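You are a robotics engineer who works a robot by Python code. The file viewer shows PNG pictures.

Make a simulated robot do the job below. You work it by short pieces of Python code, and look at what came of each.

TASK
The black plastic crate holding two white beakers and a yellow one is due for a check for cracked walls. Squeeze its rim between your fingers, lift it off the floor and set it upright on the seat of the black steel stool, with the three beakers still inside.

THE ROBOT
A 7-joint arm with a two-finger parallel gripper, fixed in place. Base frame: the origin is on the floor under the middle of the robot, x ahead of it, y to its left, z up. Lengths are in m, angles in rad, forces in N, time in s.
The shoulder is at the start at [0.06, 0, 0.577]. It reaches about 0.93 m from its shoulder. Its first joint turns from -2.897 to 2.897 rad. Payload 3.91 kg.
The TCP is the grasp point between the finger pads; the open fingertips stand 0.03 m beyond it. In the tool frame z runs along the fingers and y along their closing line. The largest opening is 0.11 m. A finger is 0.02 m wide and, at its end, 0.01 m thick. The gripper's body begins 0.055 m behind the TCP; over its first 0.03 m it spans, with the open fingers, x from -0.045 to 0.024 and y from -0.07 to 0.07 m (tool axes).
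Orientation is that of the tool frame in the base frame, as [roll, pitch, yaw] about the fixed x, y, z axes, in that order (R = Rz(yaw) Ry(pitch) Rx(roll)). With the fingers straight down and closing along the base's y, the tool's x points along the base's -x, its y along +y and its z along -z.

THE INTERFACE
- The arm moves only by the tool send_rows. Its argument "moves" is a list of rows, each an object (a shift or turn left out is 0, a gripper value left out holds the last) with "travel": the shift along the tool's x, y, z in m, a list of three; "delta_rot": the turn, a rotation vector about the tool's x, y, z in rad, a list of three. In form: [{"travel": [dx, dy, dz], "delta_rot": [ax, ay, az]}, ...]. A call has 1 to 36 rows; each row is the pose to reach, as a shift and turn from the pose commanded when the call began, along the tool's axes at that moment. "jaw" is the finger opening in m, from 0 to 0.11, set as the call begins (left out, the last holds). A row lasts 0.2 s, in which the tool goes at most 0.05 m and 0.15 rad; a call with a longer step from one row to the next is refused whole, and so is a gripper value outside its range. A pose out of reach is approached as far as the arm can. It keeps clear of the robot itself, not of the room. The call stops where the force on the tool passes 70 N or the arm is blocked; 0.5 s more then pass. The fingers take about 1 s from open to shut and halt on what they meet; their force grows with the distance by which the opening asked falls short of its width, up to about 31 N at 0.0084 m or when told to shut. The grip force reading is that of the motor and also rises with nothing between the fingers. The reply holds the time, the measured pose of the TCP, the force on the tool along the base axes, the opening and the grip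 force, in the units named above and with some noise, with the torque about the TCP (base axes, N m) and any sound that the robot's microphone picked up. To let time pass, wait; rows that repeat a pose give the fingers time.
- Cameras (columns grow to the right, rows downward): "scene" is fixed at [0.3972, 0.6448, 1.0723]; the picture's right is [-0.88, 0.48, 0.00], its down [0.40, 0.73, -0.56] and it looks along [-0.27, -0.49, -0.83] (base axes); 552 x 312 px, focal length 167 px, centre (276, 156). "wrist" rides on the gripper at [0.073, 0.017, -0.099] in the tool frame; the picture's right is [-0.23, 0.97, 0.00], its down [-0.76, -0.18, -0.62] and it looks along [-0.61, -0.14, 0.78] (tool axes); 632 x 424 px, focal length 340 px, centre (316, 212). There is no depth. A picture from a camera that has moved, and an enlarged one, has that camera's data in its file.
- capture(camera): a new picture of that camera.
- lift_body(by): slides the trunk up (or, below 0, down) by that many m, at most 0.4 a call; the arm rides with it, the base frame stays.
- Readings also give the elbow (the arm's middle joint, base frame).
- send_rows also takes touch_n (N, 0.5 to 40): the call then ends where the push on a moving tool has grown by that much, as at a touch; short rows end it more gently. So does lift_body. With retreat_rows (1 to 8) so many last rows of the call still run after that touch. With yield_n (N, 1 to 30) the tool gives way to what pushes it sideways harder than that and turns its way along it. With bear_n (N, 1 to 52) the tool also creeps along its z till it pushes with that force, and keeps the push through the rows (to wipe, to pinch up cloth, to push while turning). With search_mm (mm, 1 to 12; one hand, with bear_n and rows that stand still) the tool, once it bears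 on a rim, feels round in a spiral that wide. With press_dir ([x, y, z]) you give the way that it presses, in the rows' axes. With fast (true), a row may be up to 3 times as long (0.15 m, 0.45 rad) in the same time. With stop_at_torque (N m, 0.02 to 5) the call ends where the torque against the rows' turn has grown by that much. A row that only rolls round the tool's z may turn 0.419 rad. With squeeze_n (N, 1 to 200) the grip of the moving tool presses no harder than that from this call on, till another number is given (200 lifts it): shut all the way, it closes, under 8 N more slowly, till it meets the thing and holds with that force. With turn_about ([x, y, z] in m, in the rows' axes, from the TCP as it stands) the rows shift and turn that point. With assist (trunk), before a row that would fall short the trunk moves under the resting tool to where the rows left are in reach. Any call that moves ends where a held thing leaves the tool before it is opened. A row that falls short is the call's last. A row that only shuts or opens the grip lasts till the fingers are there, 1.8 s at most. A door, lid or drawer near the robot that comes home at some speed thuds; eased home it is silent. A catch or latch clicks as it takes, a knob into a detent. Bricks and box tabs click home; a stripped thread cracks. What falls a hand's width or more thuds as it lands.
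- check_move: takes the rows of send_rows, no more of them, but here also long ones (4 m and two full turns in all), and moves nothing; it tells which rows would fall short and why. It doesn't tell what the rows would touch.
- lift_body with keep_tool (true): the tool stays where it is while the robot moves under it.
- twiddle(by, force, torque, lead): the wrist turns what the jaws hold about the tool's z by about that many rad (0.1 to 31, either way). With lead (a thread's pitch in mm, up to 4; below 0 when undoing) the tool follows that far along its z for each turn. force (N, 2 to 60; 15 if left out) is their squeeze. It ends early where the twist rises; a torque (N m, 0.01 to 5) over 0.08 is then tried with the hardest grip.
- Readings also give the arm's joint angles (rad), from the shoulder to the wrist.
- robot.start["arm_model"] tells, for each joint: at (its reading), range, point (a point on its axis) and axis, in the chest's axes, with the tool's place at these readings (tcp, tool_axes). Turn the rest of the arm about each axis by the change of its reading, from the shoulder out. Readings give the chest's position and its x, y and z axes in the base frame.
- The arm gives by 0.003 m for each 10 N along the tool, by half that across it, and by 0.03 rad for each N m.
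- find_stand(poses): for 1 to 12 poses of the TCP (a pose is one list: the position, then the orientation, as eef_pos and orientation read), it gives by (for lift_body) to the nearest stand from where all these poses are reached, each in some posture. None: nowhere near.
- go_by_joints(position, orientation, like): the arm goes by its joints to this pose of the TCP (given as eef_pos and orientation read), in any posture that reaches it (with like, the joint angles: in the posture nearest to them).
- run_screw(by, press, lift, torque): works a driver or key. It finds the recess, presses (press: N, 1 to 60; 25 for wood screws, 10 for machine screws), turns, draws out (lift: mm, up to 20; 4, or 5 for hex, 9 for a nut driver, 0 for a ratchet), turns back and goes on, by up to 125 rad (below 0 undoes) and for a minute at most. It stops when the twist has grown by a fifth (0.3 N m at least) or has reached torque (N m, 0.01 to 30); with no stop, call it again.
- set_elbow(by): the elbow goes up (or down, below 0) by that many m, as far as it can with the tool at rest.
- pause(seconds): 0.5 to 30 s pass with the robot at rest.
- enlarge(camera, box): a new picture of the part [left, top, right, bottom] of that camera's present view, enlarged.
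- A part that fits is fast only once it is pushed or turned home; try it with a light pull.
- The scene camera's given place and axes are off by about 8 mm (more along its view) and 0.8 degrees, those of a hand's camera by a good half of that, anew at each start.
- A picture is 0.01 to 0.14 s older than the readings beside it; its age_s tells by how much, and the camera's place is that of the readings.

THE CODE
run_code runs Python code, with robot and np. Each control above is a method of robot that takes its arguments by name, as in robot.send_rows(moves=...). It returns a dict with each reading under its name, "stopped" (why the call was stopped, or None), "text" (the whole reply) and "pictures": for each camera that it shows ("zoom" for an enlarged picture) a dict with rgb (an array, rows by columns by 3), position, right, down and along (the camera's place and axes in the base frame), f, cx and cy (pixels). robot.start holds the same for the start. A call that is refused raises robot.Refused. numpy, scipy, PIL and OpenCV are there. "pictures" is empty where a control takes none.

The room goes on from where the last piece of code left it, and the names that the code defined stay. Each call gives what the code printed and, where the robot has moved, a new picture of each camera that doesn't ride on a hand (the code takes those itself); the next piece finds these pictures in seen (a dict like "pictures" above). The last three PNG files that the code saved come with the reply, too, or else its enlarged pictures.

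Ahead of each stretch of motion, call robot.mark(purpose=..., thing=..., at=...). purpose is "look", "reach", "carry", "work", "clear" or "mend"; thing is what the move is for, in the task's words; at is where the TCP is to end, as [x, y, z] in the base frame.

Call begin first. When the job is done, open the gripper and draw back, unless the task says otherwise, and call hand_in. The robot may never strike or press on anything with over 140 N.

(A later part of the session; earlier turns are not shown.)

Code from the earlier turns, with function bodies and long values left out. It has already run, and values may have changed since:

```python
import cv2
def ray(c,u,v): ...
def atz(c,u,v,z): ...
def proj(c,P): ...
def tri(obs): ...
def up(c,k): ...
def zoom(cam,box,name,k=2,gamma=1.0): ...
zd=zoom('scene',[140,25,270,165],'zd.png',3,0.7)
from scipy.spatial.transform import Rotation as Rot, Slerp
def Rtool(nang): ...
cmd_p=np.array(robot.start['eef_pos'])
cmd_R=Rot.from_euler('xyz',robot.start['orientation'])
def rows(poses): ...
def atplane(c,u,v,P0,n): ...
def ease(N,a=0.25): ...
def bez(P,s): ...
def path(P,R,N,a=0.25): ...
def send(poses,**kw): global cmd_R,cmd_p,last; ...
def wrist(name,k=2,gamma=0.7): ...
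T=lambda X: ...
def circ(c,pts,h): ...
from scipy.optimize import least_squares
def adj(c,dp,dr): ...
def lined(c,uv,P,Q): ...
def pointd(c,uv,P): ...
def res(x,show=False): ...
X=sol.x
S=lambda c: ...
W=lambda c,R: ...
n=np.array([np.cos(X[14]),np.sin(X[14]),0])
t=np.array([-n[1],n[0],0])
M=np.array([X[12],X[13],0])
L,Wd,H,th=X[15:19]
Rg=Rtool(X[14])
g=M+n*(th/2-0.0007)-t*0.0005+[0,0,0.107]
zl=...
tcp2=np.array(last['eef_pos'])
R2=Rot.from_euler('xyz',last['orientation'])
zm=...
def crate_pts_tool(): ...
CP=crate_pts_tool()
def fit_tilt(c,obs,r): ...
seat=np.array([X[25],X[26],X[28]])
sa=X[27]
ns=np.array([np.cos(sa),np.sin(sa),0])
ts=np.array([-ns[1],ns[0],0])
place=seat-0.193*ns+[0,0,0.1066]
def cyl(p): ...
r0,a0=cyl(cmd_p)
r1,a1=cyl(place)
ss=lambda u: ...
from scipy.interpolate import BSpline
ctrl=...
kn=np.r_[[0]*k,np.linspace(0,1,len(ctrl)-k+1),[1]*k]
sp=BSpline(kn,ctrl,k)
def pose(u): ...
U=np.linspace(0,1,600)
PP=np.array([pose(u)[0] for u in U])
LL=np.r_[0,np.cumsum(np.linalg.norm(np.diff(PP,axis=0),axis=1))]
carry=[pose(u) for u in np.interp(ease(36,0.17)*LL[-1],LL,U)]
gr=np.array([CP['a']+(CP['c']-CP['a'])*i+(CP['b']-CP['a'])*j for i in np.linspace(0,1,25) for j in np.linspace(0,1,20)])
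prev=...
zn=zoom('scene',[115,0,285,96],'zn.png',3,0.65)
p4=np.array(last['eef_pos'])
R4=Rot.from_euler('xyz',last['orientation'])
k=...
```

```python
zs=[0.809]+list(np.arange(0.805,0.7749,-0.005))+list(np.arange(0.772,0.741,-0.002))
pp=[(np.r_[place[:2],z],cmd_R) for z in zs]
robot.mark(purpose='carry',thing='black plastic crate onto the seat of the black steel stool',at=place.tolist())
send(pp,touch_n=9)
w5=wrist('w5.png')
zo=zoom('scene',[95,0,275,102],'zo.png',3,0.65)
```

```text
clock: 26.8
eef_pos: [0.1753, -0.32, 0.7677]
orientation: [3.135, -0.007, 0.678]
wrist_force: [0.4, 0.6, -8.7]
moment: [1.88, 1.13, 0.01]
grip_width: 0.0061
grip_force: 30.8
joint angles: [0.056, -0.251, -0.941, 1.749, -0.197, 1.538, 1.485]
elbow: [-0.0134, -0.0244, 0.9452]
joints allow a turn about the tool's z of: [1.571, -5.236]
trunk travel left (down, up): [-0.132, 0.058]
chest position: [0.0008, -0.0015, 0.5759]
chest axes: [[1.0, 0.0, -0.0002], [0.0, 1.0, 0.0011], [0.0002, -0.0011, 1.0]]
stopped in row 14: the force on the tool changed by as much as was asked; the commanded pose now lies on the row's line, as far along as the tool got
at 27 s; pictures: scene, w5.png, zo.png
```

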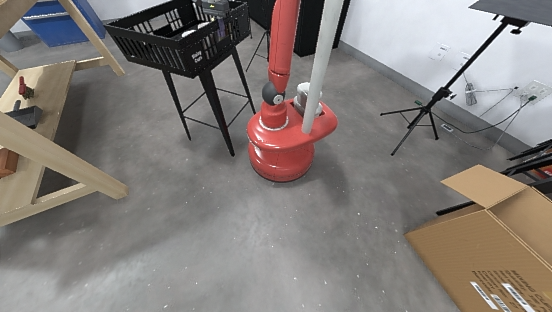

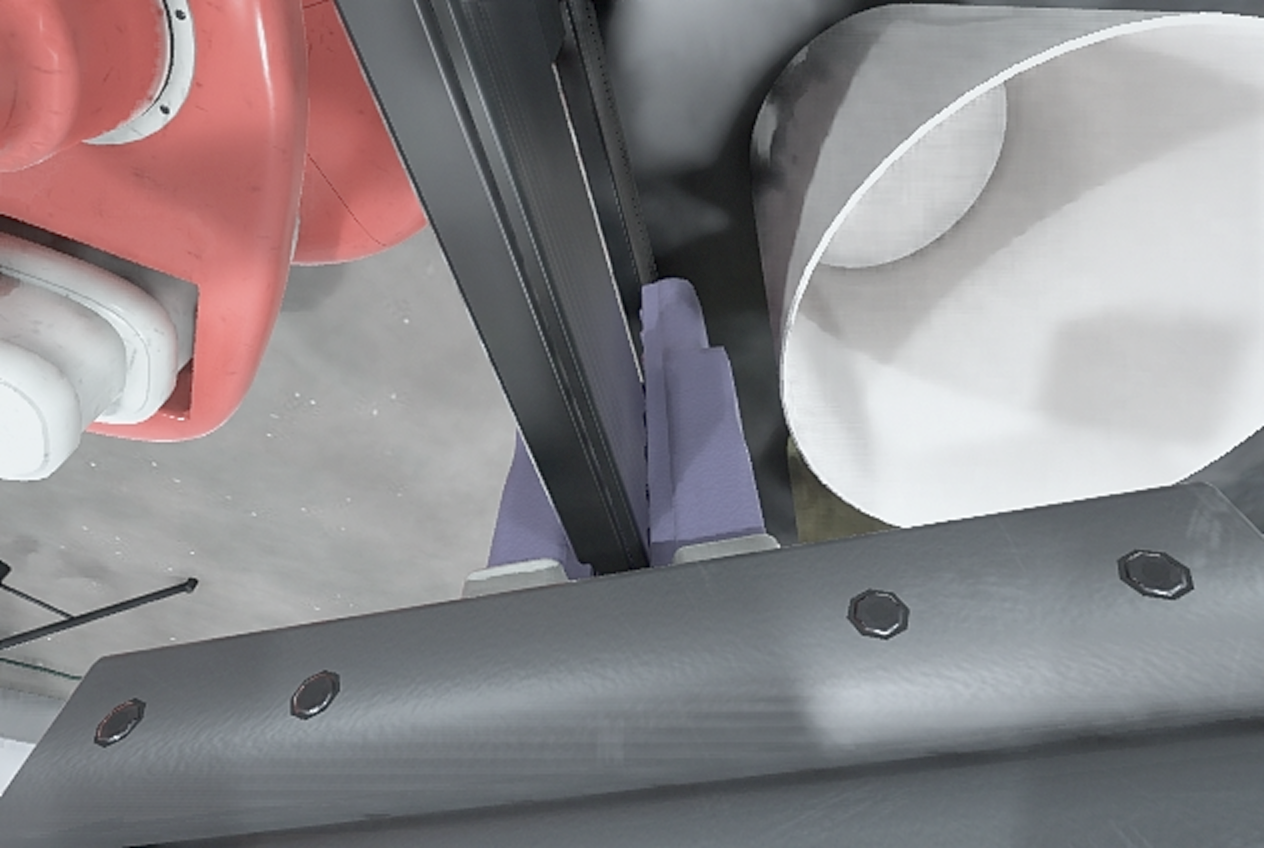

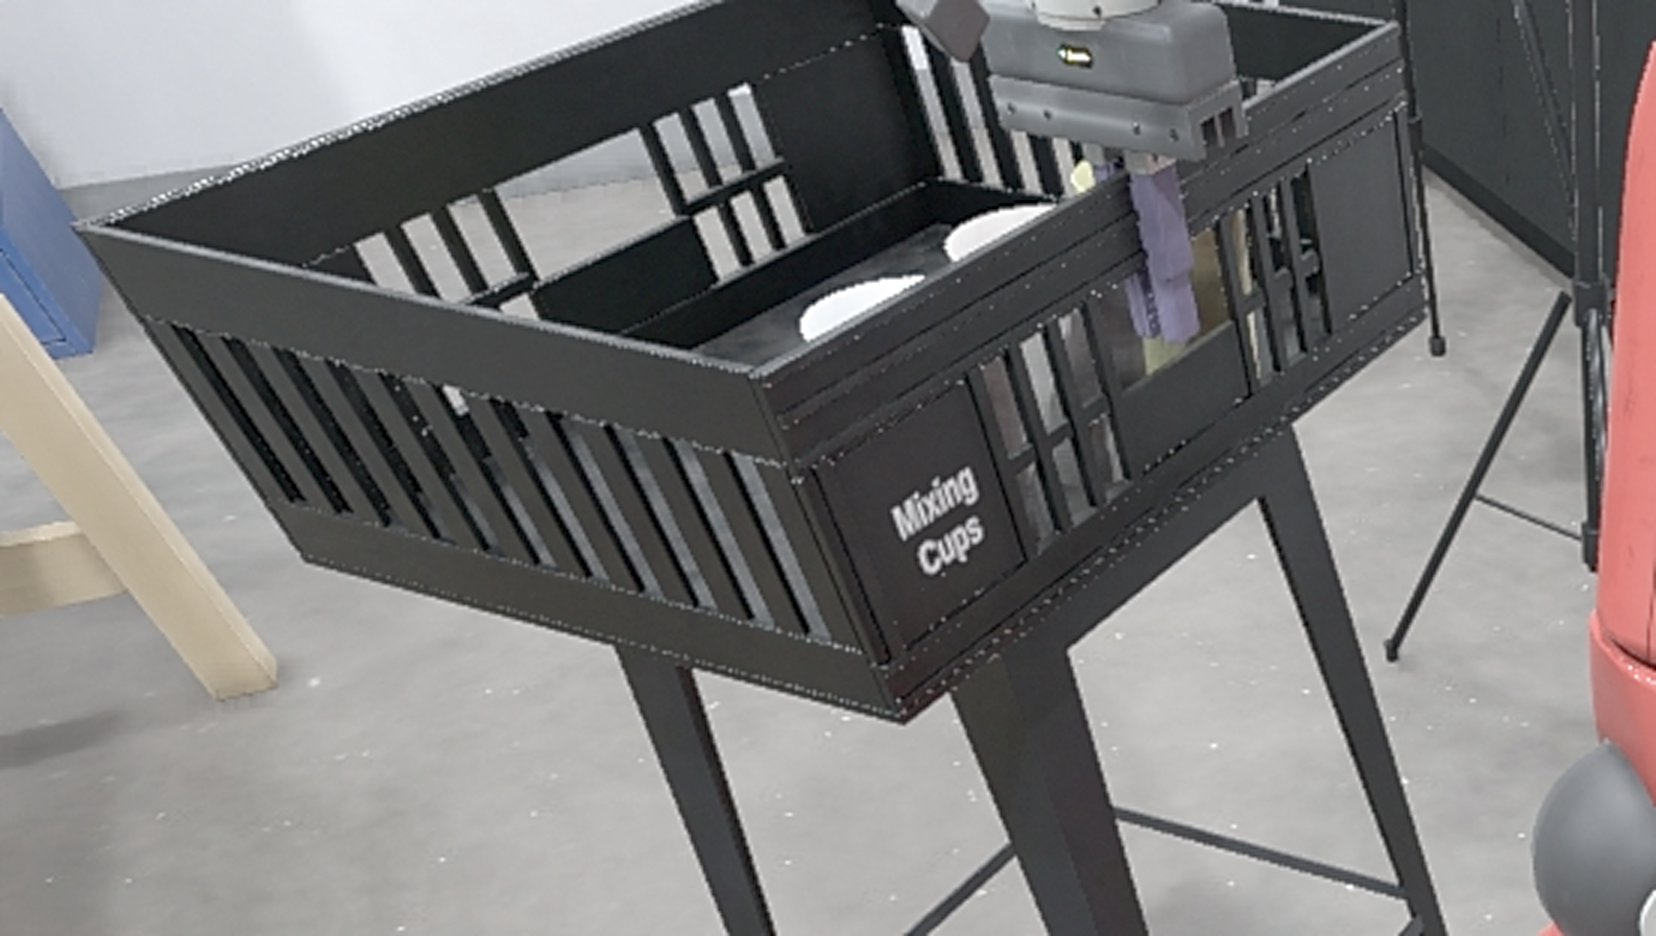

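```python
tgt=cmd_p-[0,0,0.003]
robot.mark(purpose='carry',thing='black plastic crate onto the seat of the black steel stool',at=tgt.tolist())
send(path([tgt],cmd_R*Rot.from_rotvec([0.008,0,0]),3,0.3))
```

```text
clock: 27.5
eef_pos: [0.1778, -0.3205, 0.7669]
orientation: [3.135, -0.008, 0.68]
wrist_force: [0.5, -0.7, -1.6]
moment: [1.58, 0.89, -0.01]
grip_width: 0.0061
grip_force: 31.2
joint angles: [0.056, -0.243, -0.948, 1.745, -0.19, 1.536, 1.478]
elbow: [-0.0104, -0.0246, 0.9482]
joints allow a turn about the tool's z of: [1.571, -5.236]
trunk travel left (down, up): [-0.132, 0.058]
chest position: [0.0007, -0.0014, 0.5761]
chest axes: [[1.0, 0.0, 0.0], [0.0, 1.0, 0.0009], [0.0, -0.0009, 1.0]]
at 28 s; pictures: scene
```

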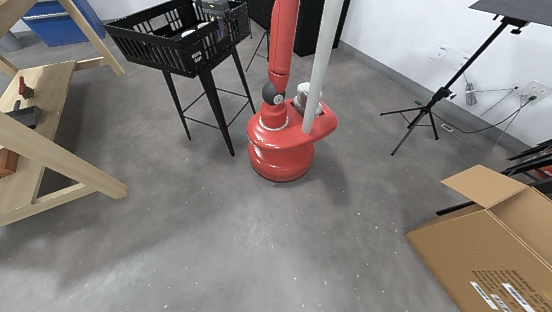

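```python
robot.mark(purpose='clear',thing='black plastic crate',at=cmd_p.tolist())
send([(cmd_p,cmd_R)]*2,jaw=0.021)
w6=wrist('w6.png')
zp=zoom('scene',[95,0,275,102],'zp.png',3,0.65)
```

```text
clock: 30.0
eef_pos: [0.1751, -0.3137, 0.7673]
orientation: [-3.133, 0.001, 0.679]
wrist_force: [0.4, -0.4, -0.6]
mean force: [-0.2, -0.07, -1.17]
moment: [0.03, -0.02, 0.01]
grip_width: 0.0211
grip_force: 0.1
joint angles: [0.065, -0.255, -0.925, 1.758, -0.202, 1.55, 1.494]
elbow: [-0.0157, -0.0246, 0.9445]
joints allow a turn about the tool's z of: [1.571, -5.236]
trunk travel left (down, up): [-0.132, 0.058]
chest position: [-0.0011, -0.0007, 0.5765]
chest axes: [[1.0, 0.0, 0.0004], [0.0, 1.0, 0.0002], [-0.0004, -0.0002, 1.0]]
at 30 s; pictures: scene, w6.png, zp.png
```

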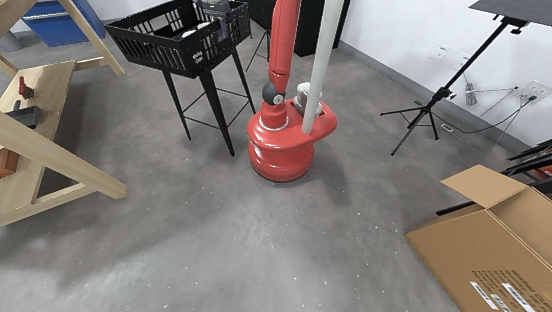

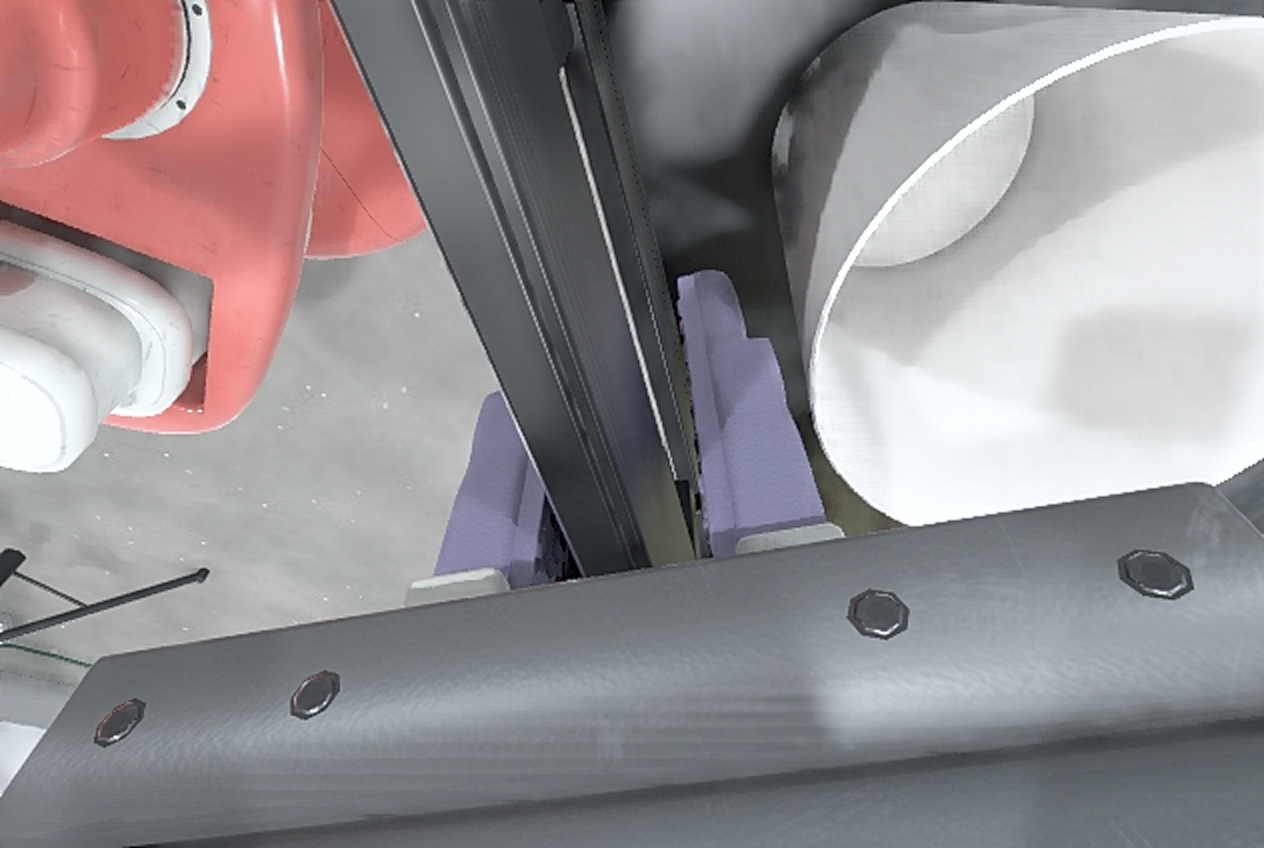

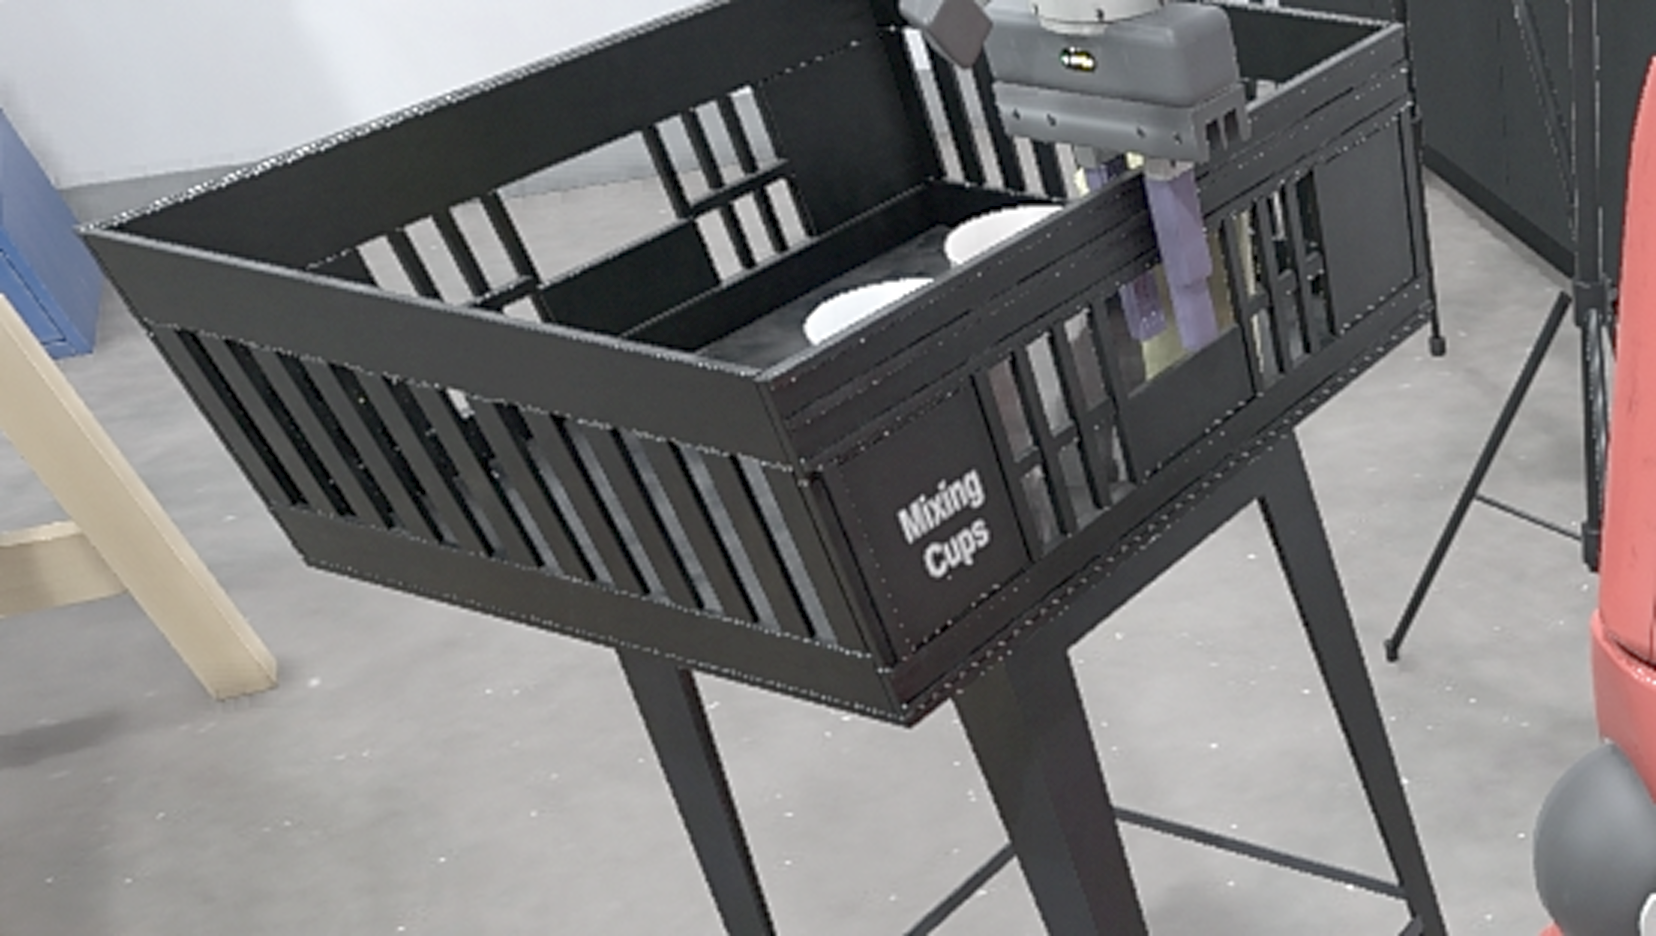

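```python
cmd_p=np.array(last['eef_pos']);cmd_R=Rot.from_euler('xyz',last['orientation'])
u1=cmd_p+[0,0,0.105];end=u1+0.15*ts-0.01*ns+[0,0,0.10]
ck=robot.check_move(moves=rows([(u1,cmd_R),(end,cmd_R)]))['text'];print(ck)
if 'every row' in ck:
    robot.mark(purpose='clear',thing='black plastic crate',at=end.tolist())
    send(path([u1],cmd_R,7,0.3))
    if last['stopped'] is None and abs(last['wrist_force'][2])<2:
        send(path([u1+[0,0,0.06],end],cmd_R,8,0.3),jaw=0.11)
    w7=wrist('w7.png')
    zq=zoom('scene',[60,0,340,165],'zq.png',3,0.7)
```

```text
would fall short: row 2 (row 2: joint 6 at its end (1 is at the shoulder); short by 0.077 m and 0.0 rad; the last pose is in reach with the trunk moved by 0.05 m; with assist the robot looks for a place from which the rows are in reach)
at 30 s; pictures: scene
```

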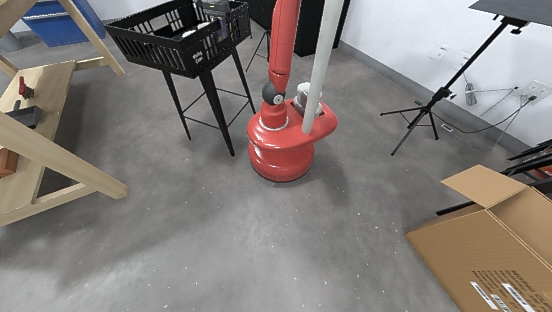

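```python
end=u1+0.16*ts-0.02*ns+[0,0,0.06];Re=cmd_R*Rot.from_rotvec([-0.2,0,0])
ck=robot.check_move(moves=rows([(u1,cmd_R),(end,Re)]))['text'];print(ck)
if 'every row' in ck:
    robot.mark(purpose='clear',thing='black plastic crate',at=end.tolist())
    send(path([u1],cmd_R,7,0.3))
    if last['stopped'] is None and abs(last['wrist_force'][2])<2:
        send(path([u1+[0,0,0.04]+0.03*ts,end],Re,7,0.3),jaw=0.11)
    w7=wrist('w7.png')
    zq=zoom('scene',[60,0,340,165],'zq.png',3,0.7)
```

```text
every row is in reach
clock: 31.9
eef_pos: [0.1769, -0.3207, 0.8691]
orientation: [-3.133, 0.001, 0.679]
wrist_force: [0.6, 0.0, -0.6]
moment: [0.01, -0.01, 0.01]
grip_width: 0.0211
grip_force: 0.1
joint angles: [0.066, -0.119, -1.009, 1.381, -0.105, 1.833, 1.365]
elbow: [0.0347, -0.032, 0.9503]
joints allow a turn about the tool's z of: [1.571, -4.887]
trunk travel left (down, up): [-0.132, 0.058]
chest position: [-0.001, -0.0007, 0.5765]
chest axes: [[1.0, 0.0, 0.0001], [0.0, 1.0, 0.0003], [-0.0001, -0.0003, 1.0]]
clock: 34.2
eef_pos: [0.2885, -0.2057, 0.9299]
orientation: [2.955, 0.001, 0.681]
wrist_force: [-0.3, 0.3, -0.4]
moment: [0.0, 0.0, 0.02]
grip_width: 0.1101
grip_force: 0.0
joint angles: [-0.021, -0.218, -0.517, 1.318, -0.187, 1.836, 1.899]
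elbow: [0.0124, -0.0208, 0.9491]
joints allow a turn about the tool's z of: [1.222, -5.236]
trunk travel left (down, up): [-0.132, 0.058]
chest position: [-0.0008, -0.0004, 0.5765]
chest axes: [[1.0, 0.0, -0.0001], [0.0, 1.0, -0.0003], [0.0001, 0.0003, 1.0]]
at 34 s; pictures: scene, w7.png, zq.png
```

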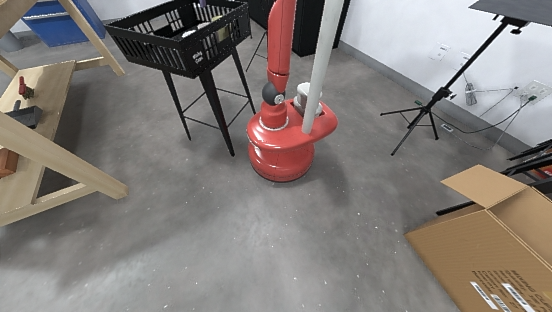

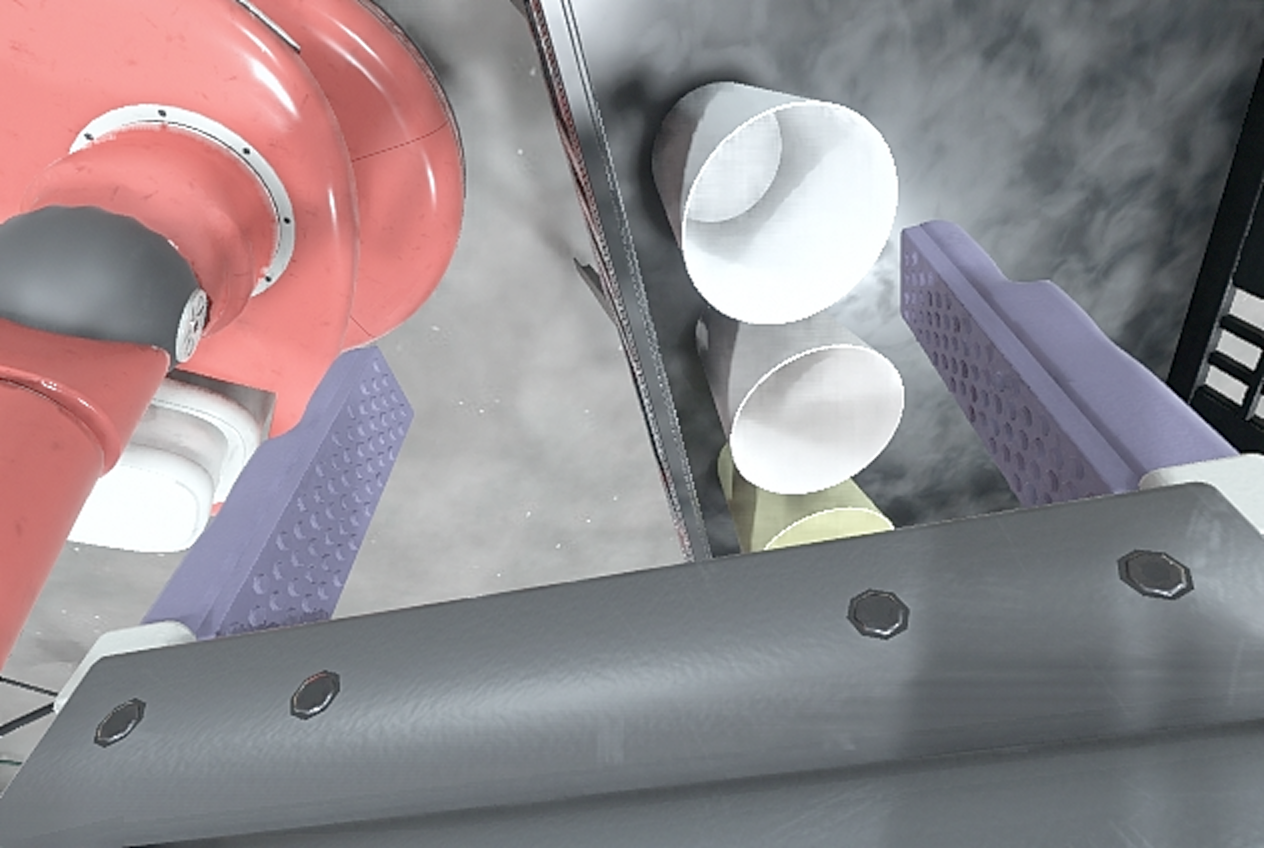

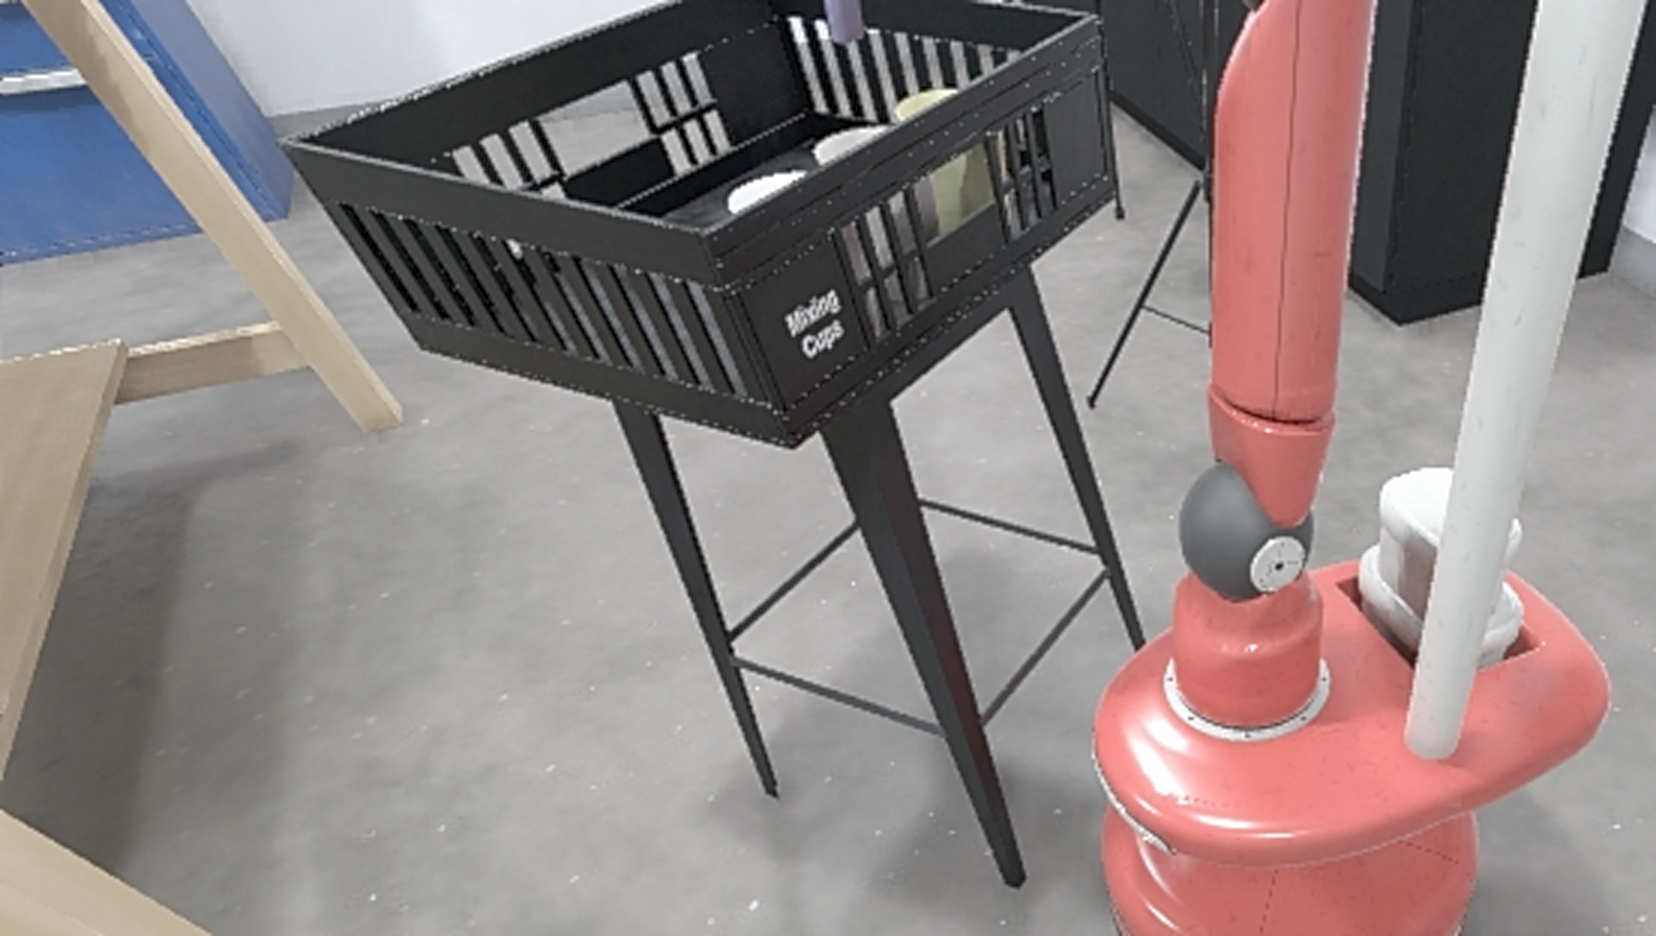

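```python
zr=zoom('scene',[95,0,275,102],'zr.png',3,0.65)
gy=lambda c:cv2.cvtColor(c['rgb'],cv2.COLOR_RGB2GRAY)
for nm,(x,y,w_,h_) in dict(label=(890,470,110,115),corner=(60,200,100,80),beaker=(930,195,110,70)).items():
    m=cv2.matchTemplate(gy(zr),gy(zp)[y:y+h_,x:x+w_],cv2.TM_CCOEFF_NORMED);print(nm,np.array(cv2.minMaxLoc(m)[3])-[x,y])
print('feet',atz(zq,1017,888,0),atz(zd,1018,881,0))
c=(atz(S(zr),306,566,0.66)+atz(S(zr),1430,322,0.66))/2;print('crate centre',c,'off seat centre',(c-seat)[:2])
```

```text
label [0 0]
corner [0 0]
beaker [0 0]
feet [ 0.3395 -0.1512  0.    ] [ 0.3396 -0.1485  0.    ]
crate centre [ 0.302  -0.4642  0.66  ] off seat centre [0.0039 0.0051]
at 34 s; pictures: zr.png
```

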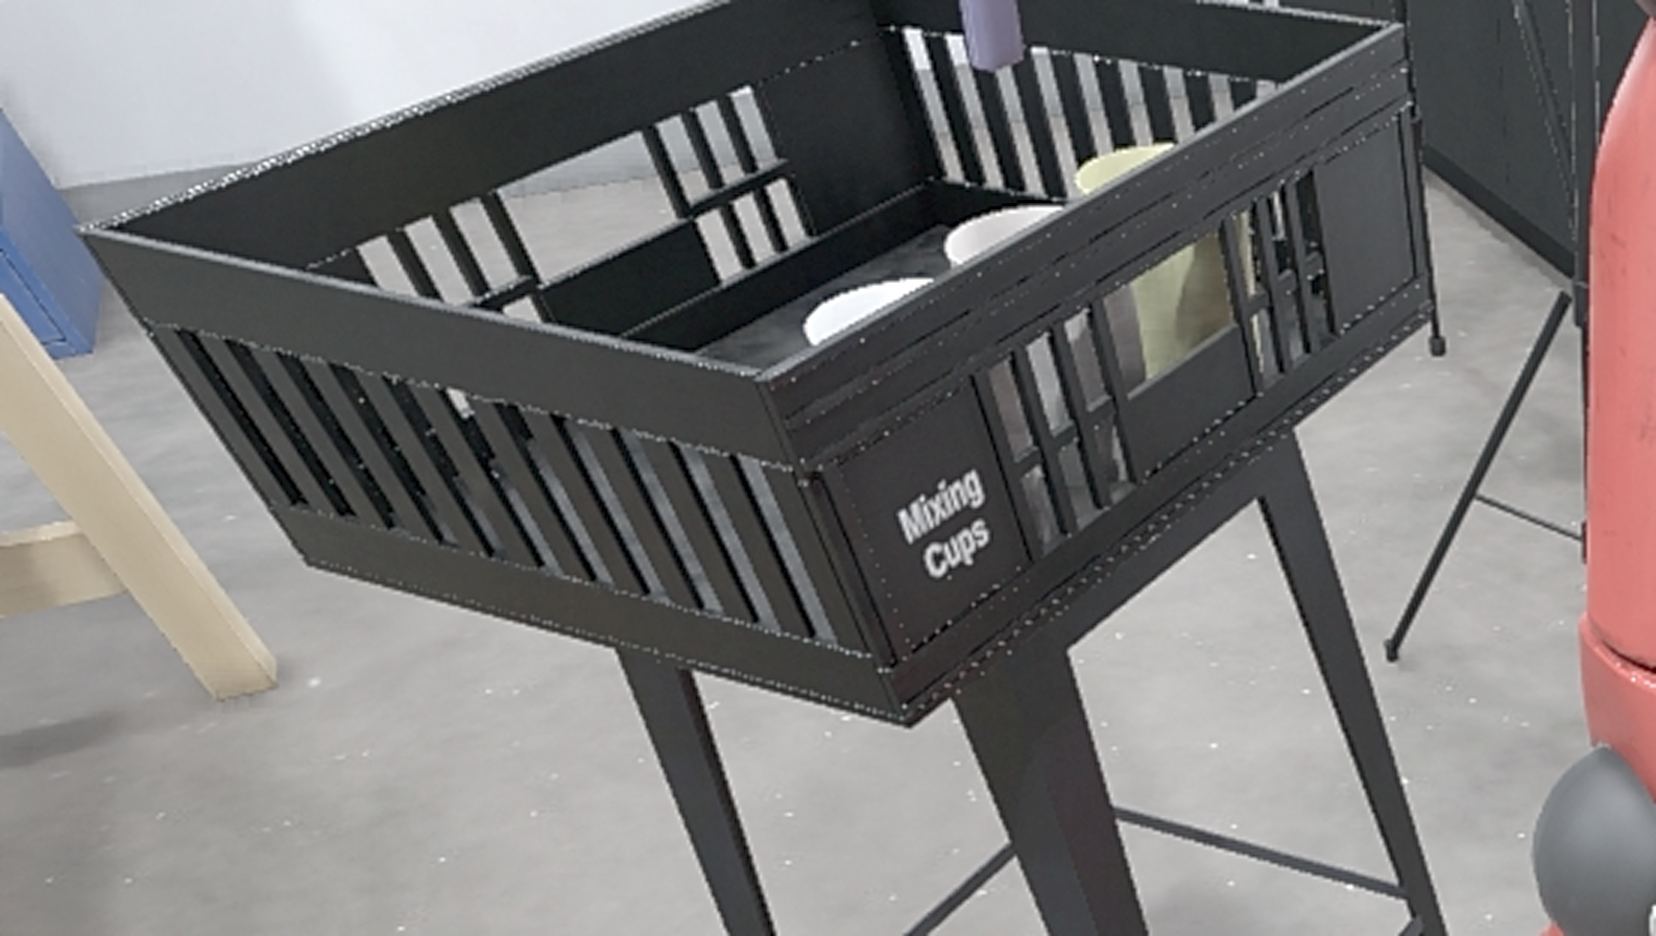

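Request:
hand_in()

```text
Handed in.
```

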